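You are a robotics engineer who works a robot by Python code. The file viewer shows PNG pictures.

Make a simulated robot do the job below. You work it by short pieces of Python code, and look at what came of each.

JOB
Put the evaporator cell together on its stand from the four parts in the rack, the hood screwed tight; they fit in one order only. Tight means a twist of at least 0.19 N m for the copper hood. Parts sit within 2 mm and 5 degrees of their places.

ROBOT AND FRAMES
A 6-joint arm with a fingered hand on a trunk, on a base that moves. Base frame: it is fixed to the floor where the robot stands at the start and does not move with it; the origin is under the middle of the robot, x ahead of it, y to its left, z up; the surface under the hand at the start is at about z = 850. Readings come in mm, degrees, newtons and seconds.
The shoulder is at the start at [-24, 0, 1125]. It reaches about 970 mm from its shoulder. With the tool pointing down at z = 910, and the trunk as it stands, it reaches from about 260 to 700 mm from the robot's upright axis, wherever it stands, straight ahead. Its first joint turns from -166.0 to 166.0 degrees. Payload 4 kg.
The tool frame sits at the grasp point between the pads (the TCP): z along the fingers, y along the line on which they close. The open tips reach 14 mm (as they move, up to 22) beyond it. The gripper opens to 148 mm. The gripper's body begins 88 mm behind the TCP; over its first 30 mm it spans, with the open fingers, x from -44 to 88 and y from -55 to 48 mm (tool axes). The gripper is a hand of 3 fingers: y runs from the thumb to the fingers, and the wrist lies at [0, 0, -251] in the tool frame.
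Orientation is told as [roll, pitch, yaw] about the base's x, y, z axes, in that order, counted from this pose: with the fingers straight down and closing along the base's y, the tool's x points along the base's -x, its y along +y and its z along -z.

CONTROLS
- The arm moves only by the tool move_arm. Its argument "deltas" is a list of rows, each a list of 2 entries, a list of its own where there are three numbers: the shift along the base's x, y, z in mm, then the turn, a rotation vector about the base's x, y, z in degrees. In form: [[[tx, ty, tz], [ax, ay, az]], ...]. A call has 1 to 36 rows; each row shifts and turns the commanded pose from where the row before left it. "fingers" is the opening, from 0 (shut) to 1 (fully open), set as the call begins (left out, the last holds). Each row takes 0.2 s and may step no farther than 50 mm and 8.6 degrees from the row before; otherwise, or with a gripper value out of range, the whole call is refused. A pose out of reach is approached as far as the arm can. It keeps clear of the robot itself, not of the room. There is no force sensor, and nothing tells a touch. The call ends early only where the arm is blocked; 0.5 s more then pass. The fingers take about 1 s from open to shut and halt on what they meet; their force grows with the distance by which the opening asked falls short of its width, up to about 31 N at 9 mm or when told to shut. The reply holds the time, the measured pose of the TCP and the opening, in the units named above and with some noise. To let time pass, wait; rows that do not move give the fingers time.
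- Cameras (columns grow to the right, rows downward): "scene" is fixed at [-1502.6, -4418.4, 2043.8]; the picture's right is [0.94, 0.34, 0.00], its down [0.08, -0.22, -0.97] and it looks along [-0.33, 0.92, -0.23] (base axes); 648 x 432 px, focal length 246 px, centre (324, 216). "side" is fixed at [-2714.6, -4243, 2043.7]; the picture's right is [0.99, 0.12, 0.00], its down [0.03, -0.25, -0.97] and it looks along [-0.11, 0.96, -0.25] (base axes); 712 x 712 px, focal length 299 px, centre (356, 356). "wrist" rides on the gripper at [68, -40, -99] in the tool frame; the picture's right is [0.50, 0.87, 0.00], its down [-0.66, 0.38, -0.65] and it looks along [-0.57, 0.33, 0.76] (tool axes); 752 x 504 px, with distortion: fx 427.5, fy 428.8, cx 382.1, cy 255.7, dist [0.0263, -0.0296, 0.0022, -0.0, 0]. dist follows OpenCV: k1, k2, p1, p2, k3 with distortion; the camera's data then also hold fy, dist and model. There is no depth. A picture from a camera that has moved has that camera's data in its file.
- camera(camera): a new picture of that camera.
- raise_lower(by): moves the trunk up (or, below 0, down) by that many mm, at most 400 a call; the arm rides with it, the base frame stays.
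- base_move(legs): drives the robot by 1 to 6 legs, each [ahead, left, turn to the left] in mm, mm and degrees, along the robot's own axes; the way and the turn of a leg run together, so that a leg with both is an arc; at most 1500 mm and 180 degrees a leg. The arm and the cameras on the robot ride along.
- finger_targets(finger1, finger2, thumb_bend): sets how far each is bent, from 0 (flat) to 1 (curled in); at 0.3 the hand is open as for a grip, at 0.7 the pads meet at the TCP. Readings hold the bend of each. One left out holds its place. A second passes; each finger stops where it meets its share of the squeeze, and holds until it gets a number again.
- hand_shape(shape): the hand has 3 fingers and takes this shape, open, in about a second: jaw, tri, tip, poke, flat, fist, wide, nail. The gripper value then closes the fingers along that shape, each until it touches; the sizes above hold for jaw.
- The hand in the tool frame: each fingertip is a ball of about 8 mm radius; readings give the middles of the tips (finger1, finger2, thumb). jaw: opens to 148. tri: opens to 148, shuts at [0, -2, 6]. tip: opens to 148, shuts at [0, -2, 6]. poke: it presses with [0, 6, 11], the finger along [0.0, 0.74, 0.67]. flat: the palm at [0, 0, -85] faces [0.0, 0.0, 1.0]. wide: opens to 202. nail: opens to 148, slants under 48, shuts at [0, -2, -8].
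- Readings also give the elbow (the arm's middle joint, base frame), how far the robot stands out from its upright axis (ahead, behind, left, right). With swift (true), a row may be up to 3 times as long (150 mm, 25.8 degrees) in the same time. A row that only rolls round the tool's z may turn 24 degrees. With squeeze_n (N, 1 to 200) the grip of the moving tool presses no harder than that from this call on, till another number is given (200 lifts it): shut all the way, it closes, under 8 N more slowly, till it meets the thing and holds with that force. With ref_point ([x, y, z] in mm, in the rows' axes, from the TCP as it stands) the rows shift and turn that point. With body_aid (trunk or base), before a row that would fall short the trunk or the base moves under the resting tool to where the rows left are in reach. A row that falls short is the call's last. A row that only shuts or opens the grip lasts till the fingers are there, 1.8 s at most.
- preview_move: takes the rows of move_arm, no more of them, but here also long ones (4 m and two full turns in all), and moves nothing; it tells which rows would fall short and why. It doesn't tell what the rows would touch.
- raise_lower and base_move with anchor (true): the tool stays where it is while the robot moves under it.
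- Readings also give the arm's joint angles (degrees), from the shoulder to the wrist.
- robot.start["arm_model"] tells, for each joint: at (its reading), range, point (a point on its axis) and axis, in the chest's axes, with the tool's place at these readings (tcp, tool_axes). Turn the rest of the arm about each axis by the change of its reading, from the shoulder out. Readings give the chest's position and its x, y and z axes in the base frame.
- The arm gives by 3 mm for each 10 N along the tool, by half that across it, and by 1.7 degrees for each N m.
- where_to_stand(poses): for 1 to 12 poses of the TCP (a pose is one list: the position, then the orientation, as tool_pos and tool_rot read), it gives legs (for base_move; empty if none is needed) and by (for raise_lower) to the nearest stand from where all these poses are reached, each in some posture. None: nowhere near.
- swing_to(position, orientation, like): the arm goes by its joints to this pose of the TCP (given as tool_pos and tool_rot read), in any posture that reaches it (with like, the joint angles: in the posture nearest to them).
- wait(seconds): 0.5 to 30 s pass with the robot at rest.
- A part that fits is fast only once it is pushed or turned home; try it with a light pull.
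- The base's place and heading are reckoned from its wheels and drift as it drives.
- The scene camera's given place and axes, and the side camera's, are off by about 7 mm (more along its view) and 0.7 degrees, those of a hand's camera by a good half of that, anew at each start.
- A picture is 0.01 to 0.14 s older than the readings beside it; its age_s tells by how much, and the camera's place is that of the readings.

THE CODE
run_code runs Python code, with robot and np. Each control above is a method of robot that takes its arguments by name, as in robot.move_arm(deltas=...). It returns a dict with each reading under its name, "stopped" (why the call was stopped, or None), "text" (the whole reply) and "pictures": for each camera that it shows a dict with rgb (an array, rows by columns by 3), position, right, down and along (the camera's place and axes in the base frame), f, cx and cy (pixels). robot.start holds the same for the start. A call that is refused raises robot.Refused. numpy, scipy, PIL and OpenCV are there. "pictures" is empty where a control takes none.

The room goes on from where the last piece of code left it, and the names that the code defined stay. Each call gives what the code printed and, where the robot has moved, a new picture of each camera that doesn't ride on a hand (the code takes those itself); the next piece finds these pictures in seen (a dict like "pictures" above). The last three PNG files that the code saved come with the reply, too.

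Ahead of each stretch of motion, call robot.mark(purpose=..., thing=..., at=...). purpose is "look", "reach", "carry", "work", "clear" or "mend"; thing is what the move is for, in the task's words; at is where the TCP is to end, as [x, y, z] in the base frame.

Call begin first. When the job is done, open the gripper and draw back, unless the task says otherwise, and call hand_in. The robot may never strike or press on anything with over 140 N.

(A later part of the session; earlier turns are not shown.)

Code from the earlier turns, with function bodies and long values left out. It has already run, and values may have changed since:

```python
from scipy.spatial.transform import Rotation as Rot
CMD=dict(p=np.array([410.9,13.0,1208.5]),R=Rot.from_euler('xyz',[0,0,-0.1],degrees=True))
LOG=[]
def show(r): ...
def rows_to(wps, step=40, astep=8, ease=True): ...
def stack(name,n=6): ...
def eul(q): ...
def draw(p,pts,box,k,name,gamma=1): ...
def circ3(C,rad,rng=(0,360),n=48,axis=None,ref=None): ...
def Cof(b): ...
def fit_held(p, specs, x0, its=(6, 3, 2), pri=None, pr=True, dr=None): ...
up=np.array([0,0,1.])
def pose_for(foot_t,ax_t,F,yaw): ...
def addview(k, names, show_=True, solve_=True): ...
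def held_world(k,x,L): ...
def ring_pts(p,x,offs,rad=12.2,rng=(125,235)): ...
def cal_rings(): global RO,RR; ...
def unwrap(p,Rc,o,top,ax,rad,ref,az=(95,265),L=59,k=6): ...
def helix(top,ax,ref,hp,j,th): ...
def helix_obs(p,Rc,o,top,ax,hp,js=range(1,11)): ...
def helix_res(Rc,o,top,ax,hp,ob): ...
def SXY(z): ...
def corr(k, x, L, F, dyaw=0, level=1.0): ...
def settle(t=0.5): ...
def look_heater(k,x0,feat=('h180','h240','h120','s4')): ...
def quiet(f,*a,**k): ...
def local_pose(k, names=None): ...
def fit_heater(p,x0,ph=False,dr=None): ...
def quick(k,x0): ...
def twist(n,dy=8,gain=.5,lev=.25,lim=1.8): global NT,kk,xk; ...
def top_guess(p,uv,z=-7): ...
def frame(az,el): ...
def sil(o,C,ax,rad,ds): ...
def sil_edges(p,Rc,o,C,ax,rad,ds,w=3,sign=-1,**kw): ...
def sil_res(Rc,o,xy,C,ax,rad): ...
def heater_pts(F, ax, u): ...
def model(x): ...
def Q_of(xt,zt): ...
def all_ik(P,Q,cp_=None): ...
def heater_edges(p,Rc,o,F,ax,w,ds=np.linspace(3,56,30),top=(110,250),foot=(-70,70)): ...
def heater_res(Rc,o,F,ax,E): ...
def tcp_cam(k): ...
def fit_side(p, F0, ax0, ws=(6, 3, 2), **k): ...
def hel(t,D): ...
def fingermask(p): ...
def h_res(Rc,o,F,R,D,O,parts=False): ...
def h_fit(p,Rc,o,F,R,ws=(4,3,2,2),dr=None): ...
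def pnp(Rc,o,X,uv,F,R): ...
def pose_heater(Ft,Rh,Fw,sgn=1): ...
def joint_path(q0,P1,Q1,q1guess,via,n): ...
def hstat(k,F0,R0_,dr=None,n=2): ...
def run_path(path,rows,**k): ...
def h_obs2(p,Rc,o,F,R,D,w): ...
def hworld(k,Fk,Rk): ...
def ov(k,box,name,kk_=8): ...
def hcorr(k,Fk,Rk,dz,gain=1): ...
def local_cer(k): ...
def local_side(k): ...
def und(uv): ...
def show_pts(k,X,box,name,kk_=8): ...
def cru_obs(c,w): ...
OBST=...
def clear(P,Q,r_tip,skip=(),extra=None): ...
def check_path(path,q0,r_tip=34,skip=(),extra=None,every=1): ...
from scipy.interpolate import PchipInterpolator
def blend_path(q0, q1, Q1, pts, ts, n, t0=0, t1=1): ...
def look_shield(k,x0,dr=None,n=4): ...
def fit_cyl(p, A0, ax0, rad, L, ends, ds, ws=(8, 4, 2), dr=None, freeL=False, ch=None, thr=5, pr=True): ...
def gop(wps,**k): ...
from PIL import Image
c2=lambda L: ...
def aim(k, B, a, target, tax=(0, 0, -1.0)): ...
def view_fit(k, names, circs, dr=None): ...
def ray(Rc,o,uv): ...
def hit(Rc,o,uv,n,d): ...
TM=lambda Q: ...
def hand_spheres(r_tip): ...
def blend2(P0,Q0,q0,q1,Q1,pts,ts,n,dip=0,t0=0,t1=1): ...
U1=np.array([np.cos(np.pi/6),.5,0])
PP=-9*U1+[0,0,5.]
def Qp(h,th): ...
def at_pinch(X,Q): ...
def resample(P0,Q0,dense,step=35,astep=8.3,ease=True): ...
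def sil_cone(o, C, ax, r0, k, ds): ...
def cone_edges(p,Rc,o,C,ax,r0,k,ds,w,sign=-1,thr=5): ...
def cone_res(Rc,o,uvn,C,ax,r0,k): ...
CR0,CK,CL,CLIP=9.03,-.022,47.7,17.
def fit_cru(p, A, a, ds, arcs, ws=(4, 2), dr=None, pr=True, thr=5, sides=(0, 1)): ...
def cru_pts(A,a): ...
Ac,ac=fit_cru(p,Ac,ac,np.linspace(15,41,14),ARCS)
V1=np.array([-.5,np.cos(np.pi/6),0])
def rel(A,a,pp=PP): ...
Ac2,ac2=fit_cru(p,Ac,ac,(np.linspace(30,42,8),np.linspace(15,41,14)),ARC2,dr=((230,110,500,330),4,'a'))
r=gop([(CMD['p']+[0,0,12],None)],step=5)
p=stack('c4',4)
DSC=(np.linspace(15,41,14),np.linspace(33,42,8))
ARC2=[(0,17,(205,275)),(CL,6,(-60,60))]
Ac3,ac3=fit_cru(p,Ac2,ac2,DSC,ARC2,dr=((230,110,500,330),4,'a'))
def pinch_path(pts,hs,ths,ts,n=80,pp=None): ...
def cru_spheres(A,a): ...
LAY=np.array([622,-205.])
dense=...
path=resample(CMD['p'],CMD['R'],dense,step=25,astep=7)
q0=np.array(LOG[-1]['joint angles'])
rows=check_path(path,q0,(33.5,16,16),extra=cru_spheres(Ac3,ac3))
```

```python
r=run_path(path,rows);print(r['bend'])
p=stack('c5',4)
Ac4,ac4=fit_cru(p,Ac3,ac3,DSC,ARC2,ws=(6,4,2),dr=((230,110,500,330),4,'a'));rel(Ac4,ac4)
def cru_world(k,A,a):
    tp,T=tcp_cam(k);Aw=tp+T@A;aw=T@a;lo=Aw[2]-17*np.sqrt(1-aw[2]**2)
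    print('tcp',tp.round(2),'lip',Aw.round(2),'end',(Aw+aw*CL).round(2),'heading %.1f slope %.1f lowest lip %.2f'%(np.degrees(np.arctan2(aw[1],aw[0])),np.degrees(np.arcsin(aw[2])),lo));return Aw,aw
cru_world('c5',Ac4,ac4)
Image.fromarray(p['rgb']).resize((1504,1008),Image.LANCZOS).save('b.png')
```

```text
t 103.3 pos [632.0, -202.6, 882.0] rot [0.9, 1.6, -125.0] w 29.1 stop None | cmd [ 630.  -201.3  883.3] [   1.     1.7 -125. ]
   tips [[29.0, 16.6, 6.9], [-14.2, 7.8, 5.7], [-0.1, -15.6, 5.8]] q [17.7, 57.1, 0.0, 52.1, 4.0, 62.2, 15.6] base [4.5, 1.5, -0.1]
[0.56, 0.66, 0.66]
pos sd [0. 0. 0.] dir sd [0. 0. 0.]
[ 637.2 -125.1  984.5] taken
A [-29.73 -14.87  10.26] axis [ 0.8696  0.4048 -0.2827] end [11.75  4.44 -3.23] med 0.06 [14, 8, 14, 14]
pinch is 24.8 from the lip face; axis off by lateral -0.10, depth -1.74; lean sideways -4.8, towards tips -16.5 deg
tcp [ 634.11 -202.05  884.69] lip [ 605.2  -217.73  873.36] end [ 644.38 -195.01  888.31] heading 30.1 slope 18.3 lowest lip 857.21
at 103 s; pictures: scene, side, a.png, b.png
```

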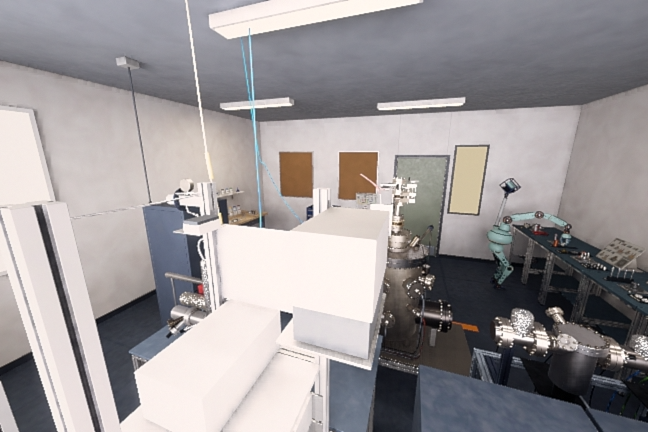

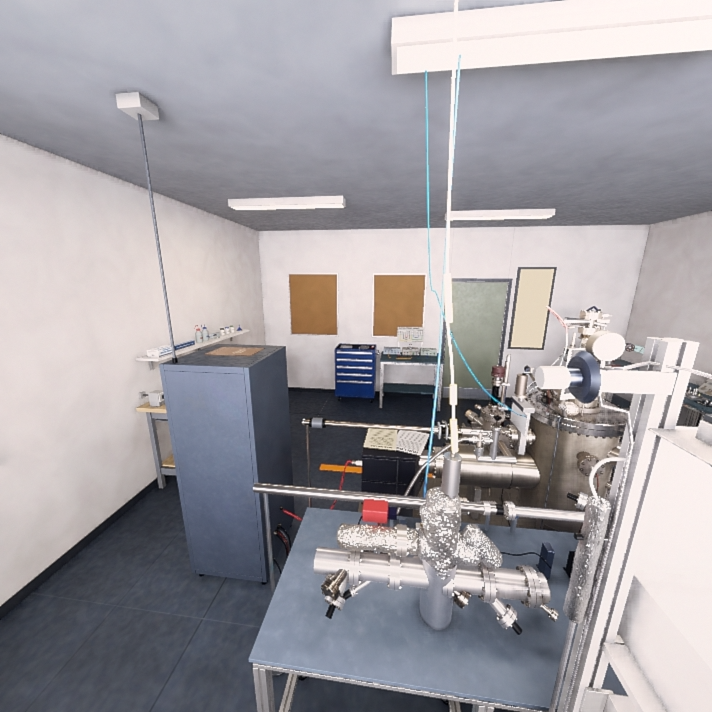

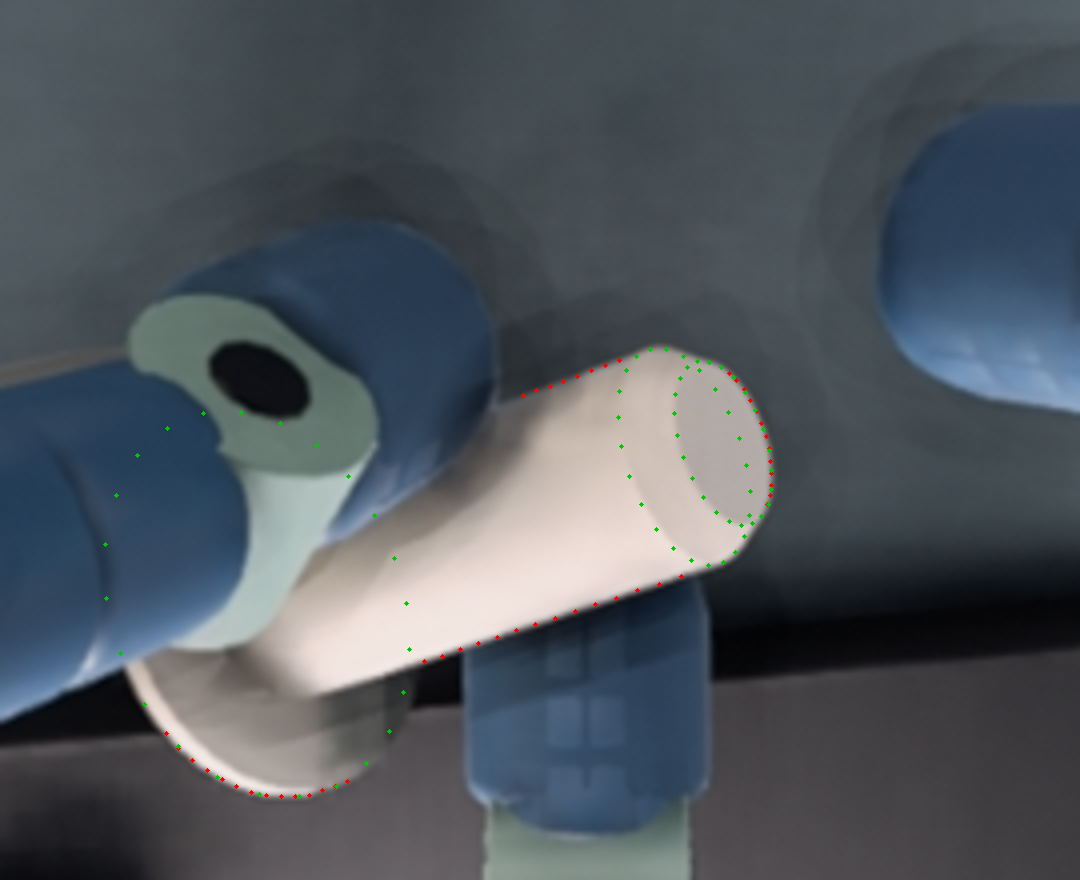

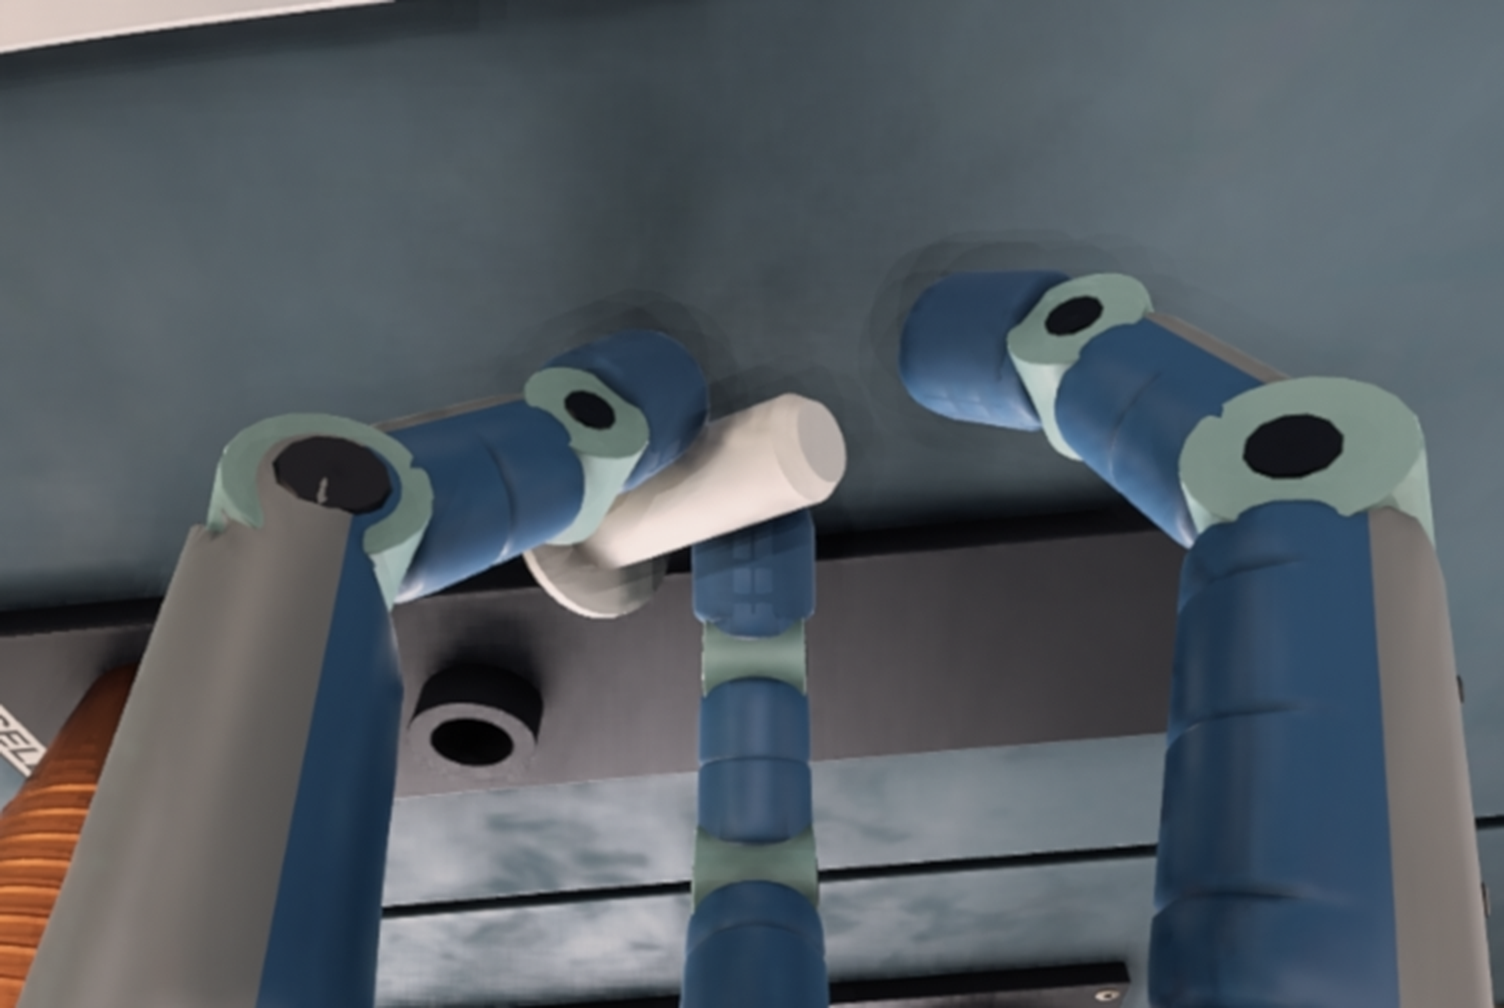

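```python
fh=np.array([np.cos(np.radians(27)),np.sin(np.radians(27)),0]);P0=CMD['p'].copy()
r=gop([(P0-up*5.5,None),(P0-up*11+fh*4,None),(P0-up*16.3+fh*6,None)],step=3.5);print(r['bend'])
p=stack('c6',4)
a_=Rot.from_rotvec(V1*np.radians(-26)).apply(ac4);print(a_,ac4)
Xp=Ac4+ac4*24.8
draw(p,[cru_pts(Xp-a_*24.8,a_)],(230,110,500,330),4,'a')
```

```text
t 105.0 pos [634.4, -199.3, 866.3] rot [0.8, 1.6, -125.0] w 29.1 stop None | cmd [ 635.3 -198.5  867. ] [   1.     1.7 -125. ]
   tips [[29.0, 16.6, 6.9], [-14.2, 7.8, 5.7], [-0.1, -15.6, 5.8]] q [17.4, 59.2, 0.0, 50.5, 4.0, 61.6, 16.0] base [4.5, 1.5, -0.1]
[0.56, 0.66, 0.66]
pos sd [0. 0. 0.] dir sd [0. 0. 0.]
[ 642.2 -122.4  966.3] taken
[0.89316499 0.41844574 0.16480128] [ 0.86959729  0.40483892 -0.28267651]
at 105 s; pictures: scene, side, a.png
```

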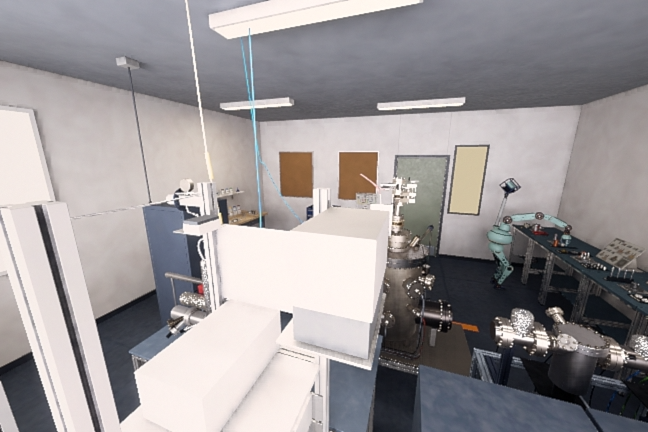

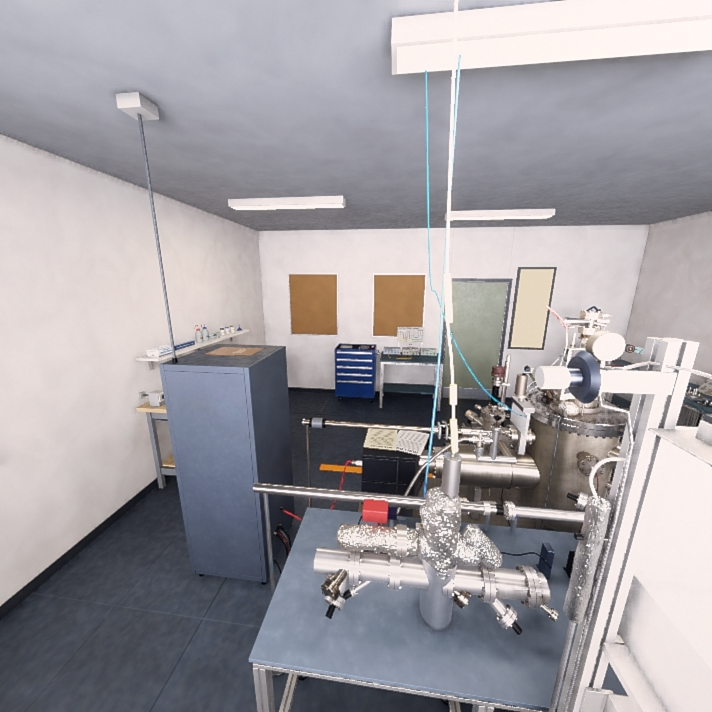

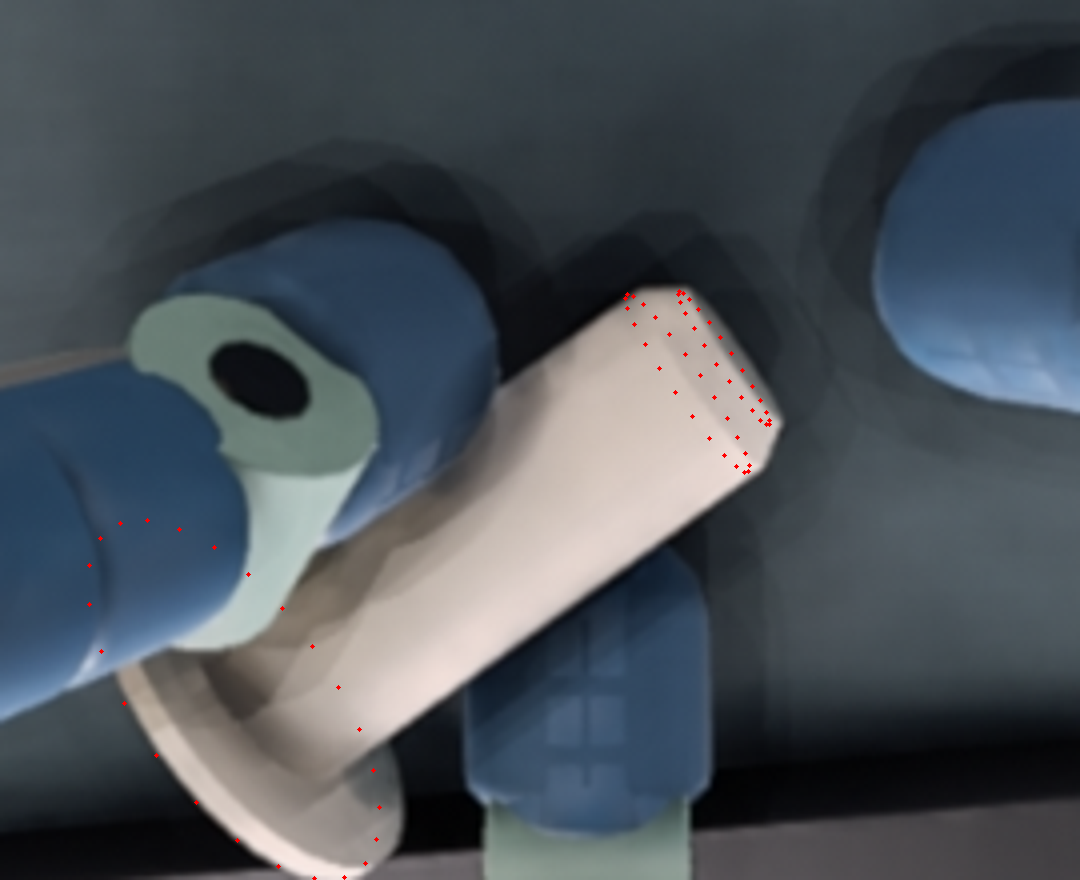

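```python
ARC3=[(0,17,(205,270)),(1.7,17,(-80,-45))]
Ac5,ac5=fit_cru(p,Xp-a_*24.3,a_,(np.linspace(12,42,14),np.linspace(34,43,8)),ARC3+[(CL,6,(-60,60))],ws=(5,3,2),dr=((230,110,500,340),4,'a'));rel(Ac5,ac5)
Aw,aw=cru_world('c6',Ac5,ac5)
def finger_pts(az,r_):
    rj=np.interp(r_,[8,19,37,82],[27,33.5,44,72]);u=np.array([np.cos(np.radians(az)),np.sin(np.radians(az)),0])
    return [(u*(r_+f*(rj-r_))+[0,0,6-23*f],7.5+3*min(1,2*f)) for f in np.linspace(0,1,9)]
def lip_gap(d,rho,r_,pz=5,pu=-8):
    a=U1*np.cos(np.radians(rho))+up*np.sin(np.radians(rho));A=pu*U1+up*pz-a*d;out=[]
    for X,s in finger_pts(270,r_):
        h=(X-A)@a;rr=np.linalg.norm(X-A-h*a);out.append(np.hypot(max(rr-17,0),max(h-1.8,-h,0))-s)
    return round(min(out),1)
for rho in(26,30,34):
    print(rho,[(d,lip_gap(d,rho,16),lip_gap(d,rho,22),lip_gap(d,rho,30)) for d in(13,15,17,19)])
```

```text
A [-29.33 -14.82  -1.76] axis [0.8944 0.4155 0.1658] end [13.33  5.    6.15] med 0.04 [14, 8, 14, 14, 11]
pinch is 24.7 from the lip face; axis off by lateral -0.33, depth -2.67; lean sideways -5.0, towards tips 9.6 deg
tcp [ 639.02 -199.24  866.41] lip [ 610.02 -214.79  867.12] end [ 650.92 -191.1   860.71] heading 30.1 slope -7.7 lowest lip 850.27
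26 [(13, np.float64(-4.6), np.float64(-2.4), np.float64(2.3)), (15, np.float64(-3.3), np.float64(-1.4), np.float64(2.7)), (17, np.float64(-1.8), np.float64(-0.5), np.float64(3.2)), (19, np.float64(-0.3), np.float64(0.6), np.float64(3.8))]
30 [(13, np.float64(-5.0), np.float64(-2.6), np.float64(2.3)), (15, np.float64(-3.8), np.float64(-1.7), np.float64(2.7)), (17, np.float64(-2.3), np.float64(-0.9), np.float64(3.1)), (19, np.float64(-1.0), np.float64(0.2), np.float64(3.6))]
34 [(13, np.float64(-5.4), np.float64(-2.7), np.float64(2.3)), (15, np.float64(-4.3), np.float64(-1.9), np.float64(2.6)), (17, np.float64(-2.8), np.float64(-1.2), np.float64(3.0)), (19, np.float64(-1.6), np.float64(-0.2), np.float64(3.4))]
at 105 s; pictures: a.png
```

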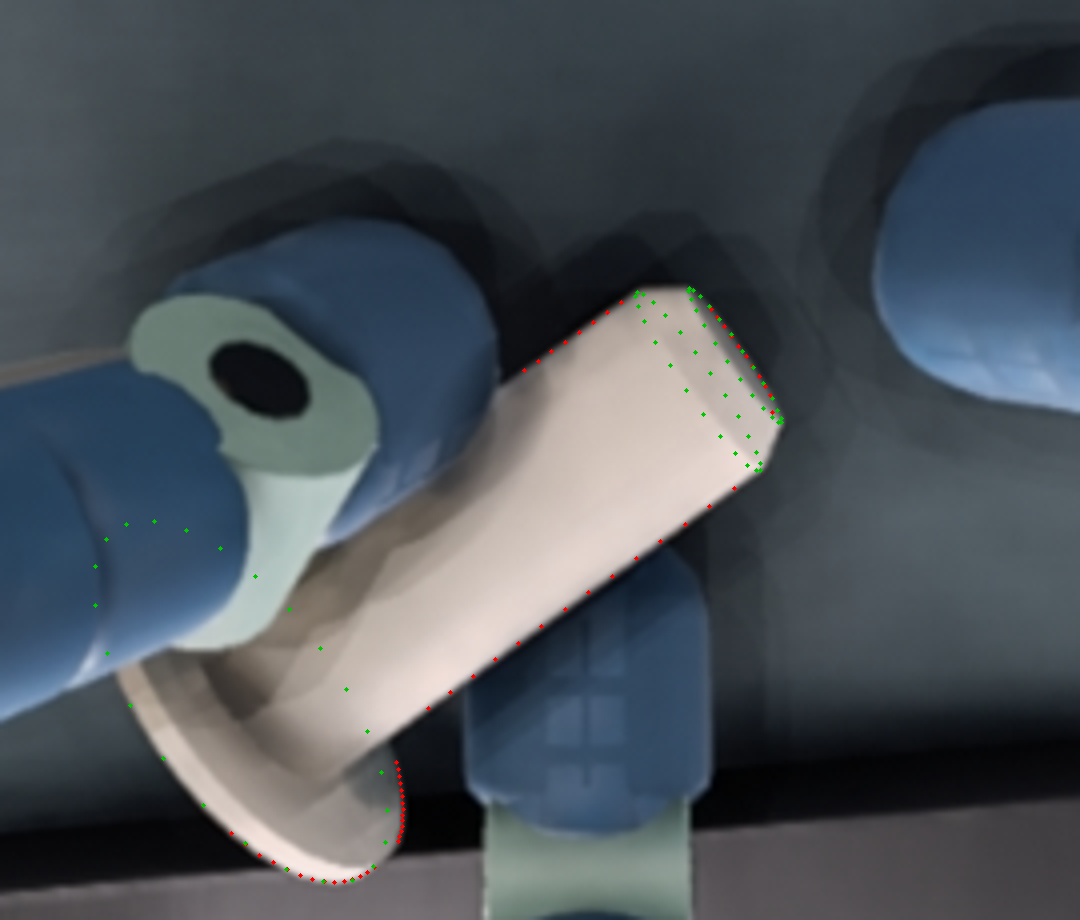

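```python
PPc=-8*U1+[0,0,4.]
X0=CMD['p']+TM(CMD['R'])@PPc
dense=pinch_path([X0],[25,25],[88,67],[0,1],n=20,pp=PPc)
path=resample(CMD['p'],CMD['R'],dense,astep=4.5);q0=np.array(LOG[-1]['joint angles'])
rows=check_path(path,q0,(33.5,16,16))
print(clear(*path[-1],(82,16,16)))
robot.mark(purpose='work',thing='crucible: turn it in the pinch against the table',at=path[-1][0].round(1).tolist())
r=run_path(path,rows);print(r['bend'])
p=stack('c7',4)
a_=Rot.from_rotvec(V1*np.radians(-21)).apply(ac5);Xp=Ac5+ac5*24.7
Ac6,ac6=fit_cru(p,Xp-a_*24.7,a_,(np.linspace(12,42,14),np.linspace(34,43,8)),[(0,17,(205,270)),(1.7,17,(-80,-45)),(CL,6,(120,240))],ws=(7,4,2),dr=((230,110,500,380),4,'a'));rel(Ac6,ac6)
cru_world('c7',Ac6,ac6)
```

```text
[ 635. -199.  867.] [18. 57. 54.  6. 58. 14.] e0.0 step 0 2.1 ('top', 1.9)
[ 635. -199.  868.] [19. 55. 60. 10. 53. 10.] e0.0 step 1 4.2 ('top', 2.0)
[ 635. -199.  868.] [20. 53. 65. 16. 47.  5.] e0.0 step 1 4.2 ('top', 2.0)
[ 634. -199.  869.] [21. 51. 69. 22. 43. -1.] e0.0 step 1 4.2 ('top', 2.0)
[ 634. -199.  869.] [23. 50. 73. 29. 39. -8.] e0.0 step 1 4.2 ('top', 2.1)
[ 633. -199.  870.] [ 23.  50.  75.  34.  38. -13.] e0.0 step 0 2.1 ('top', 2.1)
rows 6 max step 0.7 4.2
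('top', 2.1)
t 106.7 pos [634.3, -199.4, 869.3] rot [12.2, 19.7, -123.0] w 28.5 stop None | cmd [ 633.5 -199.4  869.5] [  12.    19.8 -122.9]
   tips [[29.0, 16.6, 6.9], [-14.8, 7.2, 6.6], [-0.7, -16.0, 6.7]] q [23.0, 49.7, 0.0, 74.5, 33.5, 37.3, -12.2] base [4.5, 1.5, -0.1]
[0.56, 0.66, 0.66]
pos sd [0. 0. 0.] dir sd [0. 0. 0.]
[ 603.4 -138.7  975.8] taken
A [-25.58 -15.11  -9.69] axis [0.7653 0.4453 0.4648] end [10.93  6.13 12.48] med 0.09 [14, 8, 14, 14, 14]
pinch is 25.2 from the lip face; axis off by lateral -0.22, depth -3.00; lean sideways 0.2, towards tips 27.7 deg
tcp [ 635.   -199.75  870.12] lip [ 606.64 -212.6   867.46] end [ 649.82 -192.72  863.52] heading 24.7 slope -4.7 lowest lip 850.52
at 107 s; pictures: scene, side, a.png
```

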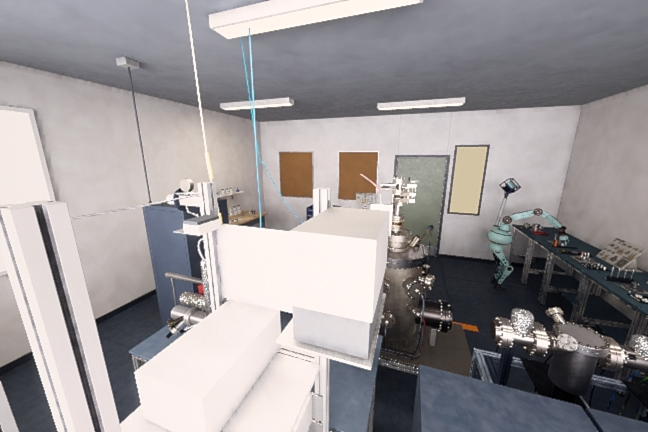

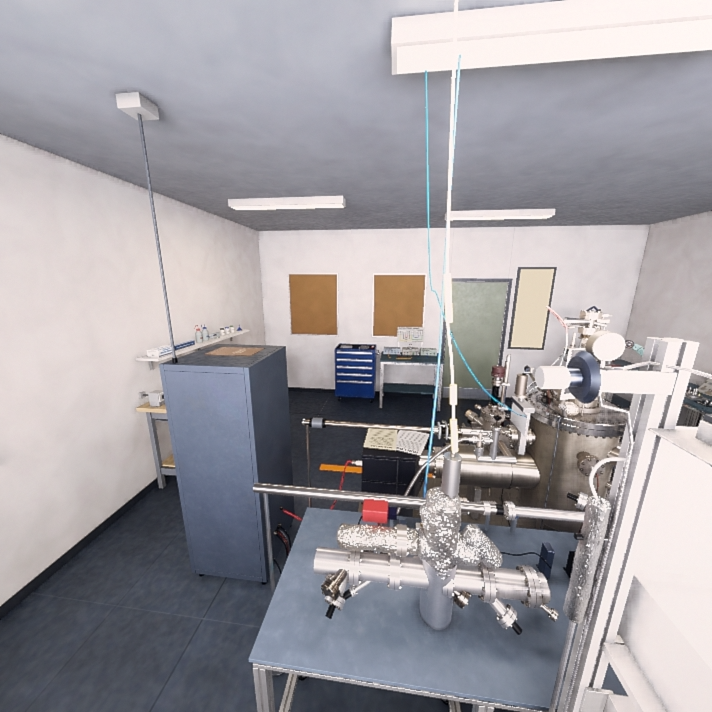

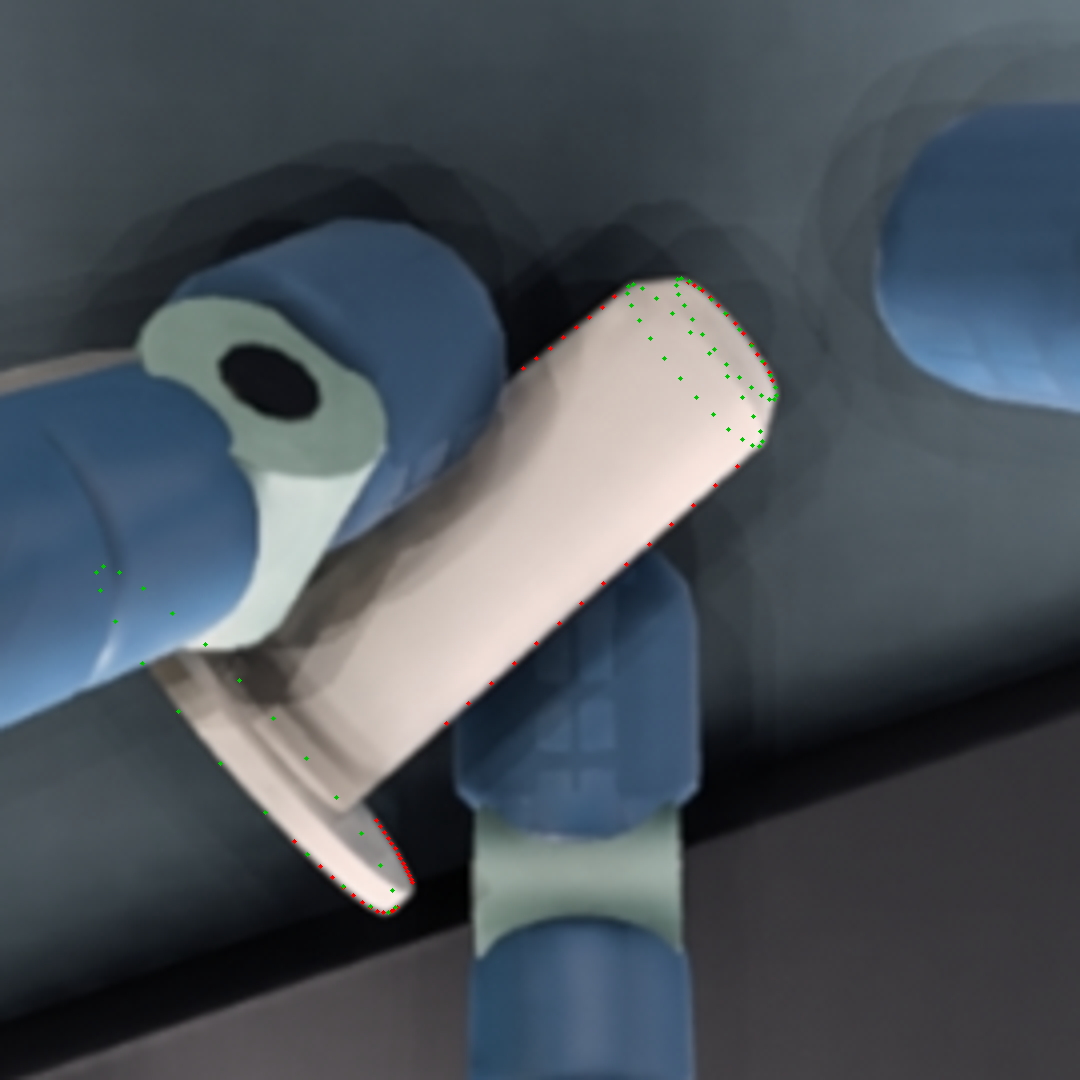

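```python
robot.mark(purpose='carry',thing='crucible: closed end down into the cell',at=[573,-72,990])
r=robot.finger_targets(finger1=0.3);LOG.append(r);show(r);print(r['bend'])
E6=Ac6+ac6*CL
Qe=Qp(85,152.3);print('axis',(TM(Qe)@ac6).round(3))
Xe=SXY(989)+TM(Qe)@(PPc-E6)-np.array([1.5,0,0]);print(Xe)
X0=CMD['p']+TM(CMD['R'])@PPc
dense=pinch_path([X0+[-1,3,28],np.array([615,-170,975.]),np.array([592,-120,1024.]),Xe+[1,-2,12],Xe],[25,26,42,68,83,85],[67,70,100,133,149,152.3],[0,.13,.42,.7,.9,1],pp=PPc)
path=resample(CMD['p'],CMD['R'],dense,step=20,astep=7);q0=np.array(LOG[-1]['joint angles'])
rows=check_path(path,q0,(82,16,16),extra=cru_spheres(Ac6,ac6))
```

```text
t 107.8 pos [634.2, -199.4, 869.1] rot [12.1, 19.7, -123.0] w 42.8 stop None | cmd [ 633.5 -199.4  869.5] [  12.    19.8 -122.9]
   tips [[41.9, 23.4, 6.9], [-13.7, 7.4, 6.4], [-0.6, -15.9, 5.7]] q [23.0, 49.7, 0.0, 74.5, 33.5, 37.3, -12.2] base [4.5, 1.5, -0.1]
[0.48, 0.66, 0.66]
axis [ 0.003 -0.    -1.   ]
[ 570.82536591  -82.46417095 1011.11595376]
[ 633. -199.  879.] [ 23.  49.  74.  32.  39. -11.] e0.0 step 10 0.6 ('top', 9.8)
[ 633. -196.  898.] [22. 48. 72. 26. 42. -6.] e0.0 step 19 2.8 ('top', 30.4)
[ 631. -191.  917.] [21. 47. 68. 19. 49.  0.] e0.0 step 19 5.0 ('shield', 43.9)
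[ 630. -186.  935.] [19. 48. 62. 11. 57.  4.] e0.0 step 19 6.7 ('shield', 54.4)
[ 627. -179.  950.] [17. 49. 56.  5. 65.  7.] e0.0 step 16 6.8 ('shield', 52.3)
[ 625. -173.  963.] [15. 51. 50. -0. 73.  8.] e0.0 step 15 6.8 ('shield', 50.8)
[ 622. -166.  975.] [12. 53. 44. -5. 80.  8.] e0.0 step 14 6.8 ('shield', 49.2)
[ 619. -159.  985.] [ 10.  55.  39. -10.  86.   7.] e0.0 step 13 6.8 ('shield', 47.1)
[ 615. -151.  995.] [  8.  57.  36. -15.  91.   5.] e0.0 step 13 6.8 ('shield', 45.3)
[ 612. -143. 1004.] [  5.  57.  34. -20.  94.   3.] e0.0 step 13 6.8 ('shield', 43.4)
[ 607. -134. 1012.] [  2.  57.  36. -26.  95.   1.] e0.0 step 12 6.8 ('shield', 41.2)
[ 603. -126. 1018.] [ -0.  56.  40. -31.  95.   1.] e0.0 step 12 6.8 ('shield', 35.0)
[ 598. -117. 1021.] [ -3.  54.  45. -36.  94.   1.] e0.0 step 11 6.8 ('shield', 25.6)
[ 592. -107. 1021.] [ -5.  52.  51. -41.  92.   2.] e0.0 step 12 6.8 ('shield', 17.8)
[ 585.  -95. 1020.] [ -8.  50.  58. -46.  90.   4.] e0.0 step 14 6.8 ('shield', 13.2)
[ 577.  -83. 1019.] [-11.  48.  64. -52.  89.   7.] e0.0 step 14 6.8 ('shield', 13.4)
[ 572.  -76. 1016.] [-13.  48.  70. -57.  88.  10.] e0.0 step 10 6.8 ('shield', 13.0)
[ 571.  -75. 1006.] [-13.  49.  71. -59.  88.  11.] e0.0 step 10 2.0 ('shield', 8.2)
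rows 18 max step 19.4 6.8
at 108 s; pictures: scene, side
```

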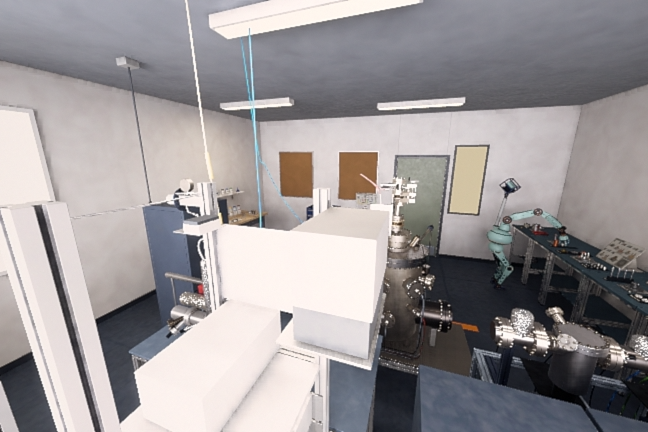

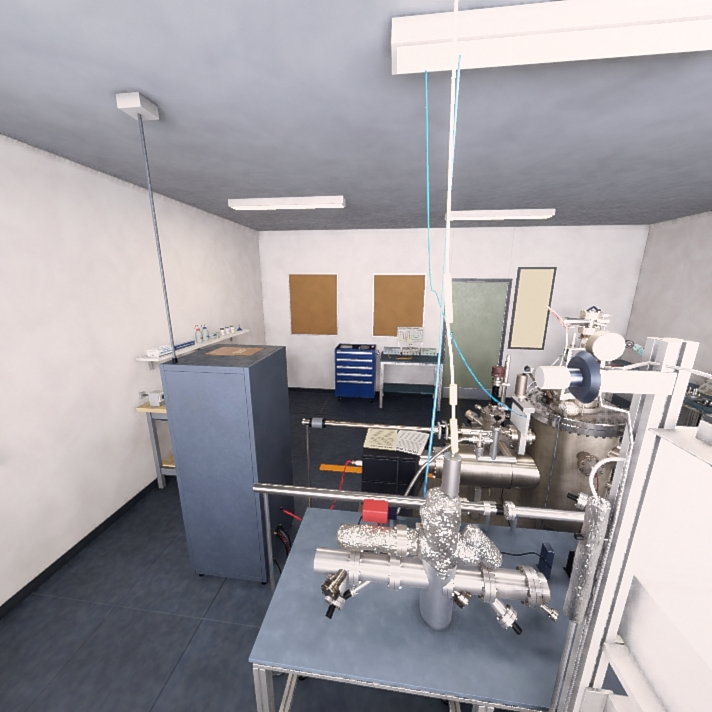

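```python
r=run_path(path[:3],rows[:3]);print(r['bend'])
p=stack('c8',4)
ARC4=[(0,17,(205,270)),(1.7,17,(-80,-45)),(CL,6,(120,240))];DS4=(np.linspace(12,42,14),np.linspace(34,43,8))
Ac7,ac7=fit_cru(p,Ac6,ac6,DS4,ARC4,ws=(7,4,2),dr=((230,110,500,380),4,'a'));rel(Ac7,ac7)
```

```text
t 108.8 pos [631.5, -191.8, 917.8] rot [7.9, 13.2, -120.9] w 43.9 stop None | cmd [ 631.4 -191.5  917.1] [   7.8   13.2 -121. ]
   tips [[41.9, 23.4, 6.9], [-14.6, 7.2, 5.8], [0.6, -16.1, 6.9]] q [20.7, 47.2, 0.0, 68.3, 18.9, 48.6, 0.0] base [4.5, 1.5, -0.1]
[0.48, 0.66, 0.66]
pos sd [0. 0. 0.] dir sd [0. 0. 0.]
[ 611.  -125.7 1022.8] taken
A [-26.12 -15.08  -8.51] axis [0.8    0.4337 0.4147] end [12.04  5.6  11.27] med 0.08 [14, 8, 14, 14, 14]
pinch is 24.9 from the lip face; axis off by lateral -0.61, depth -3.20; lean sideways -1.4, towards tips 24.5 deg
at 109 s; pictures: scene, side, a.png
```

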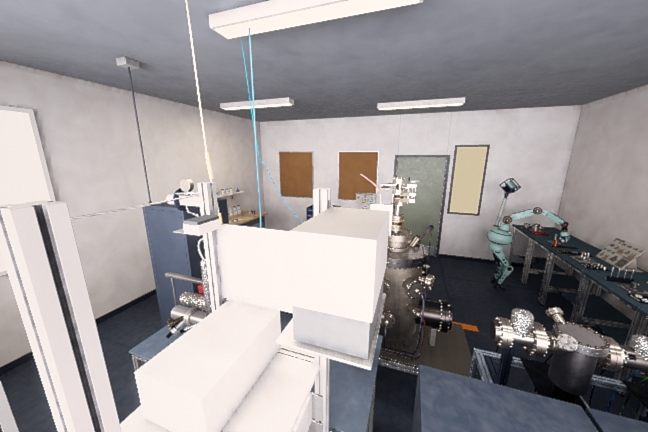

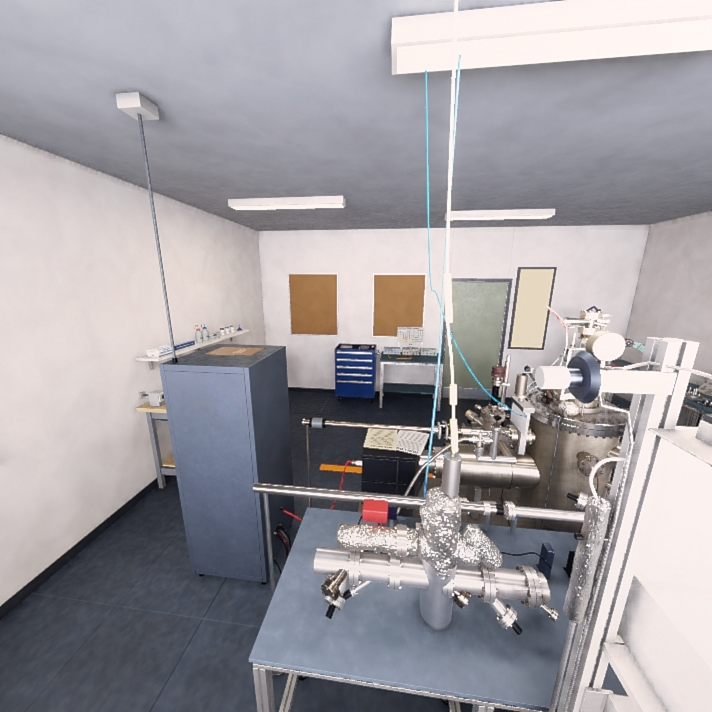

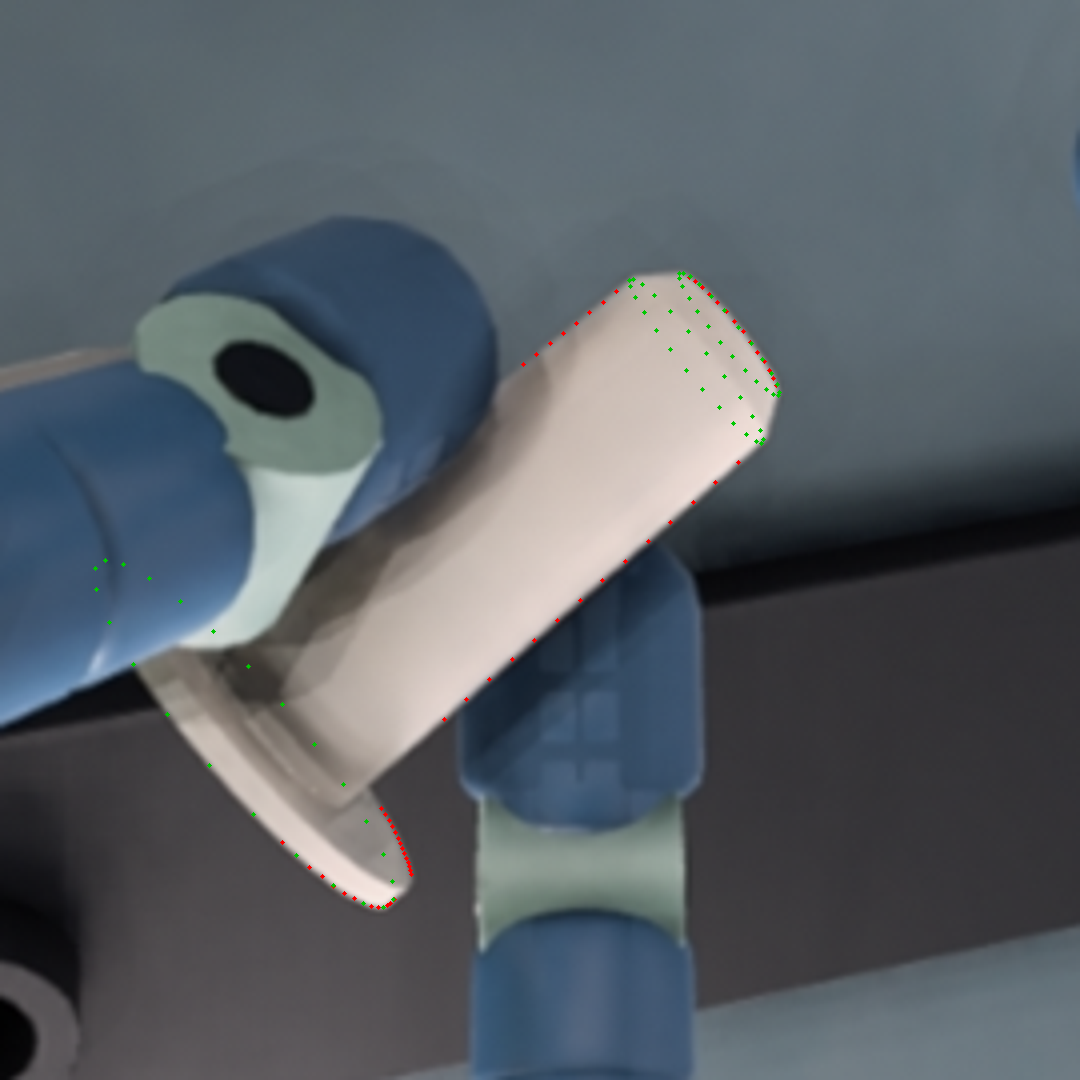

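```python
r=robot.finger_targets(finger1=0.28);LOG.append(r);show(r);print(r['bend']);print(r['text'])
```

```text
t 109.7 pos [631.6, -191.8, 917.5] rot [7.9, 13.3, -120.8] w 57.8 stop None | cmd [ 631.4 -191.5  917.1] [   7.8   13.2 -121. ]
   tips [[55.0, 31.5, 7.1], [-15.4, 7.4, 6.1], [-0.1, -15.8, 6.6]] q [20.7, 47.2, 0.0, 68.2, 19.0, 48.6, 0.0] base [4.5, 1.5, -0.1]
[0.4, 0.65, 0.66]
time: 109.7
tool_pos: [631.6, -191.8, 917.5]
tool_rot: [7.9, 13.3, -120.8]
grip_width: 57.8
shape: fingers
bend: [0.4, 0.65, 0.66]
fingertips: [[55.0, 31.5, 7.1], [-15.4, 7.4, 6.1], [-0.1, -15.8, 6.6]]
joint angles: [20.7, 47.2, 0.0, 68.2, 19.0, 48.6, 0.0]
elbow: [288.1, -107.4, 1314.7]
trunk travel left (down, up): [-275.0, 42.0]
robot x, y, heading: [4.5, 1.5, -0.1]
stands out: [703.0, 278.0, 360.0, 281.0]
chest position: [-54.1, 0.3, 1129.4]
chest axes: [[0.9912, 0.0, -0.1322], [0.0, 1.0, 0.0], [0.1322, 0.0, 0.9912]]
at 110 s; pictures: scene, side
```

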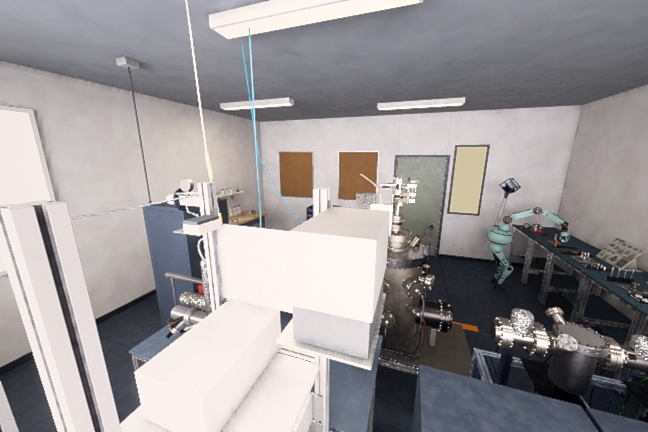

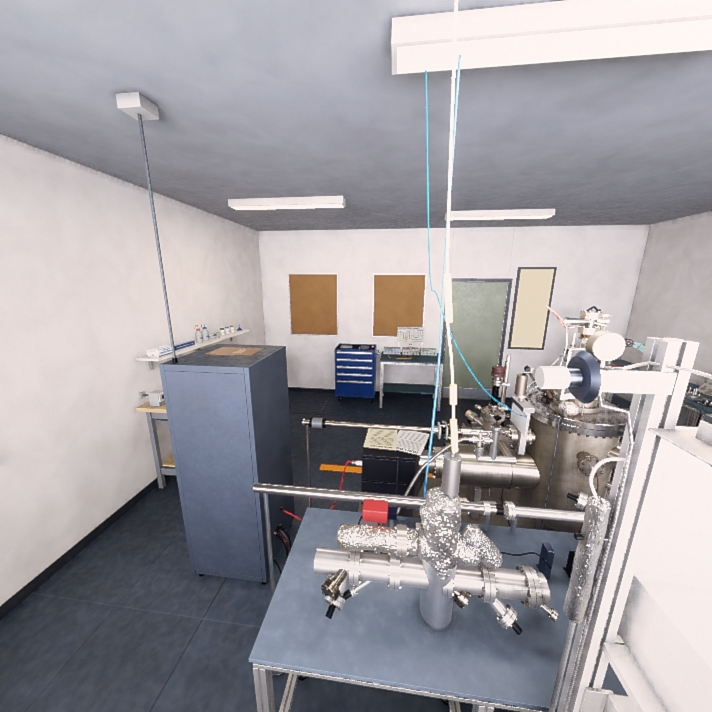

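```python
for i in range(2):
    r=robot.finger_targets(finger1=0.26);LOG.append(r);show(r);print(r['bend'])
p=stack('c9',4)
Ac8,ac8=fit_cru(p,Ac7,ac7,DS4,ARC4,ws=(7,4,2),dr=((230,110,500,380),4,'a'));rel(Ac8,ac8)
```

```text
t 110.8 pos [631.6, -191.8, 917.5] rot [7.9, 13.3, -120.8] w 69.8 stop None | cmd [ 631.4 -191.5  917.1] [   7.8   13.2 -121. ]
   tips [[64.7, 38.1, 6.3], [-12.3, 7.4, 6.1], [0.2, -15.8, 7.3]] q [20.7, 47.2, 0.0, 68.2, 19.0, 48.6, 0.0] base [4.5, 1.5, -0.1]
[0.33, 0.66, 0.67]
t 111.8 pos [631.6, -191.8, 917.5] rot [7.9, 13.3, -120.8] w 74.6 stop None | cmd [ 631.4 -191.5  917.1] [   7.8   13.2 -121. ]
   tips [[70.0, 40.7, 5.4], [-14.1, 9.6, 7.4], [0.2, -14.3, 6.8]] q [20.7, 47.2, 0.0, 68.2, 19.0, 48.6, 0.0] base [4.5, 1.5, -0.1]
[0.31, 0.65, 0.67]
pos sd [0. 0. 0.] dir sd [0. 0. 0.]
[ 611.1 -125.8 1022.6] taken
A [-27.51 -14.94  -5.44] axis [0.8321 0.477  0.283 ] end [12.18  7.81  8.06] med 0.08 [14, 8, 14, 14, 14]
pinch is 24.3 from the lip face; axis off by lateral 0.75, depth -3.55; lean sideways -0.2, towards tips 16.4 deg
at 112 s; pictures: scene, side, a.png
```

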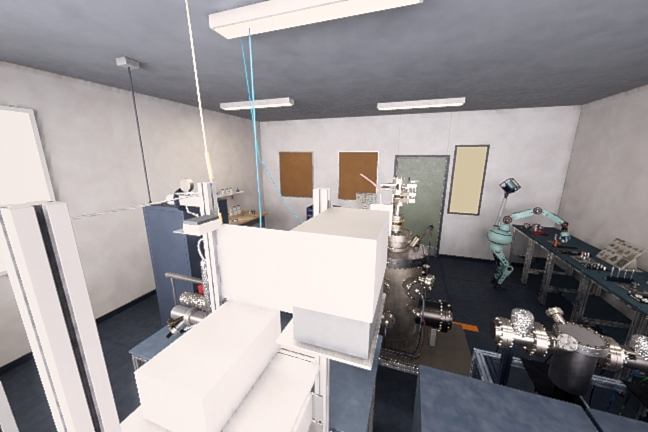

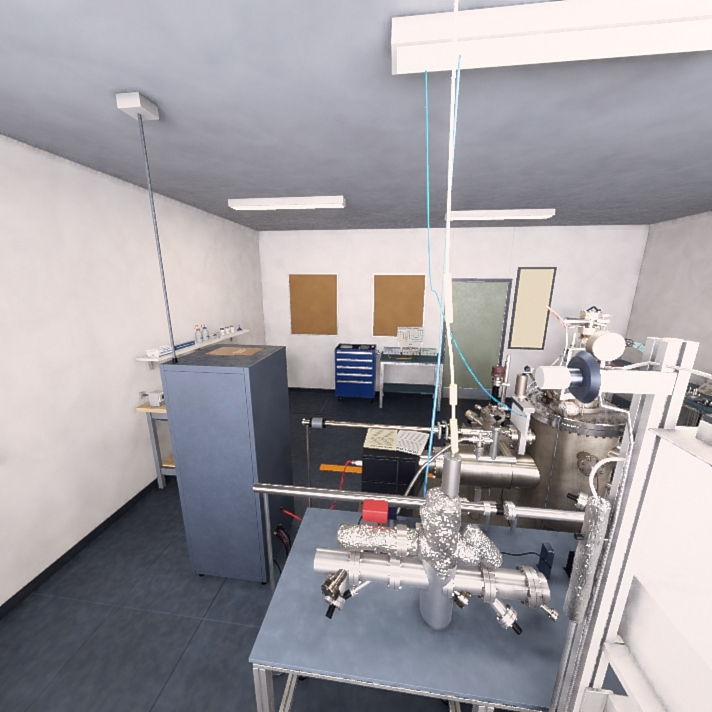

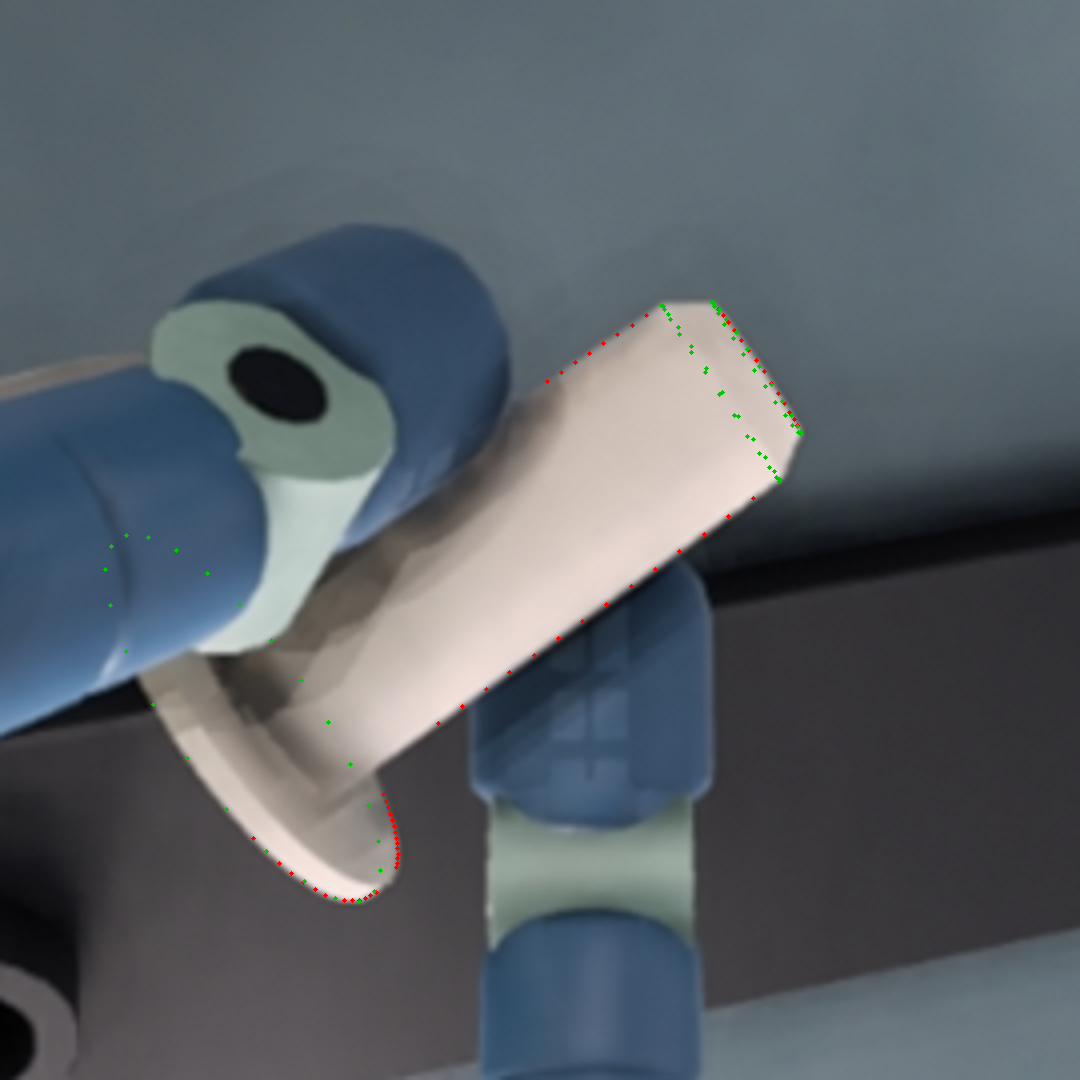

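```python
PB=-8*U1+[0,0,6.3]   # between the two tips' middles
X0=CMD['p']+TM(CMD['R'])@PB;print(X0)
Xl=np.array([621.,-199,860.3])
dense=pinch_path([Xl+[0,0,14],Xl],[28.5,25.5,25],[75.5,70.5,69],[0,.7,1],pp=PB)
# start exactly from the present orientation
Q0=CMD['R'];print(np.degrees((dense[0][1]*Q0.inv()).as_rotvec()))
Ql=Qp(25,69);Pl=Xl-TM(Ql)@PB
robot.mark(purpose='mend',thing='crucible: lay it down and pinch it nearer the lip',at=Pl.round(1).tolist())
rows,_,_=rows_to([(Pl+[0,0,12],eul(Ql)),(Pl,None)],12,4)
print(np.round([r_[0] for r_ in rows],1),clear(Pl,Ql,(82,16,16)))
```

```text
[ 626.08262513 -194.31524459  908.91199148]
[-0.32449447  0.60582889  0.31834515]
[[-0.8 -0.7 -4.8]
 [-1.5 -1.4 -9.6]
 [-1.5 -1.4 -9.6]
 [-1.5 -1.4 -9.6]
 [-0.4 -0.4 -9.7]
 [ 0.   0.  -4.9]] ('top', 1.8)
at 112 s; pictures: none, as the robot has not moved
```

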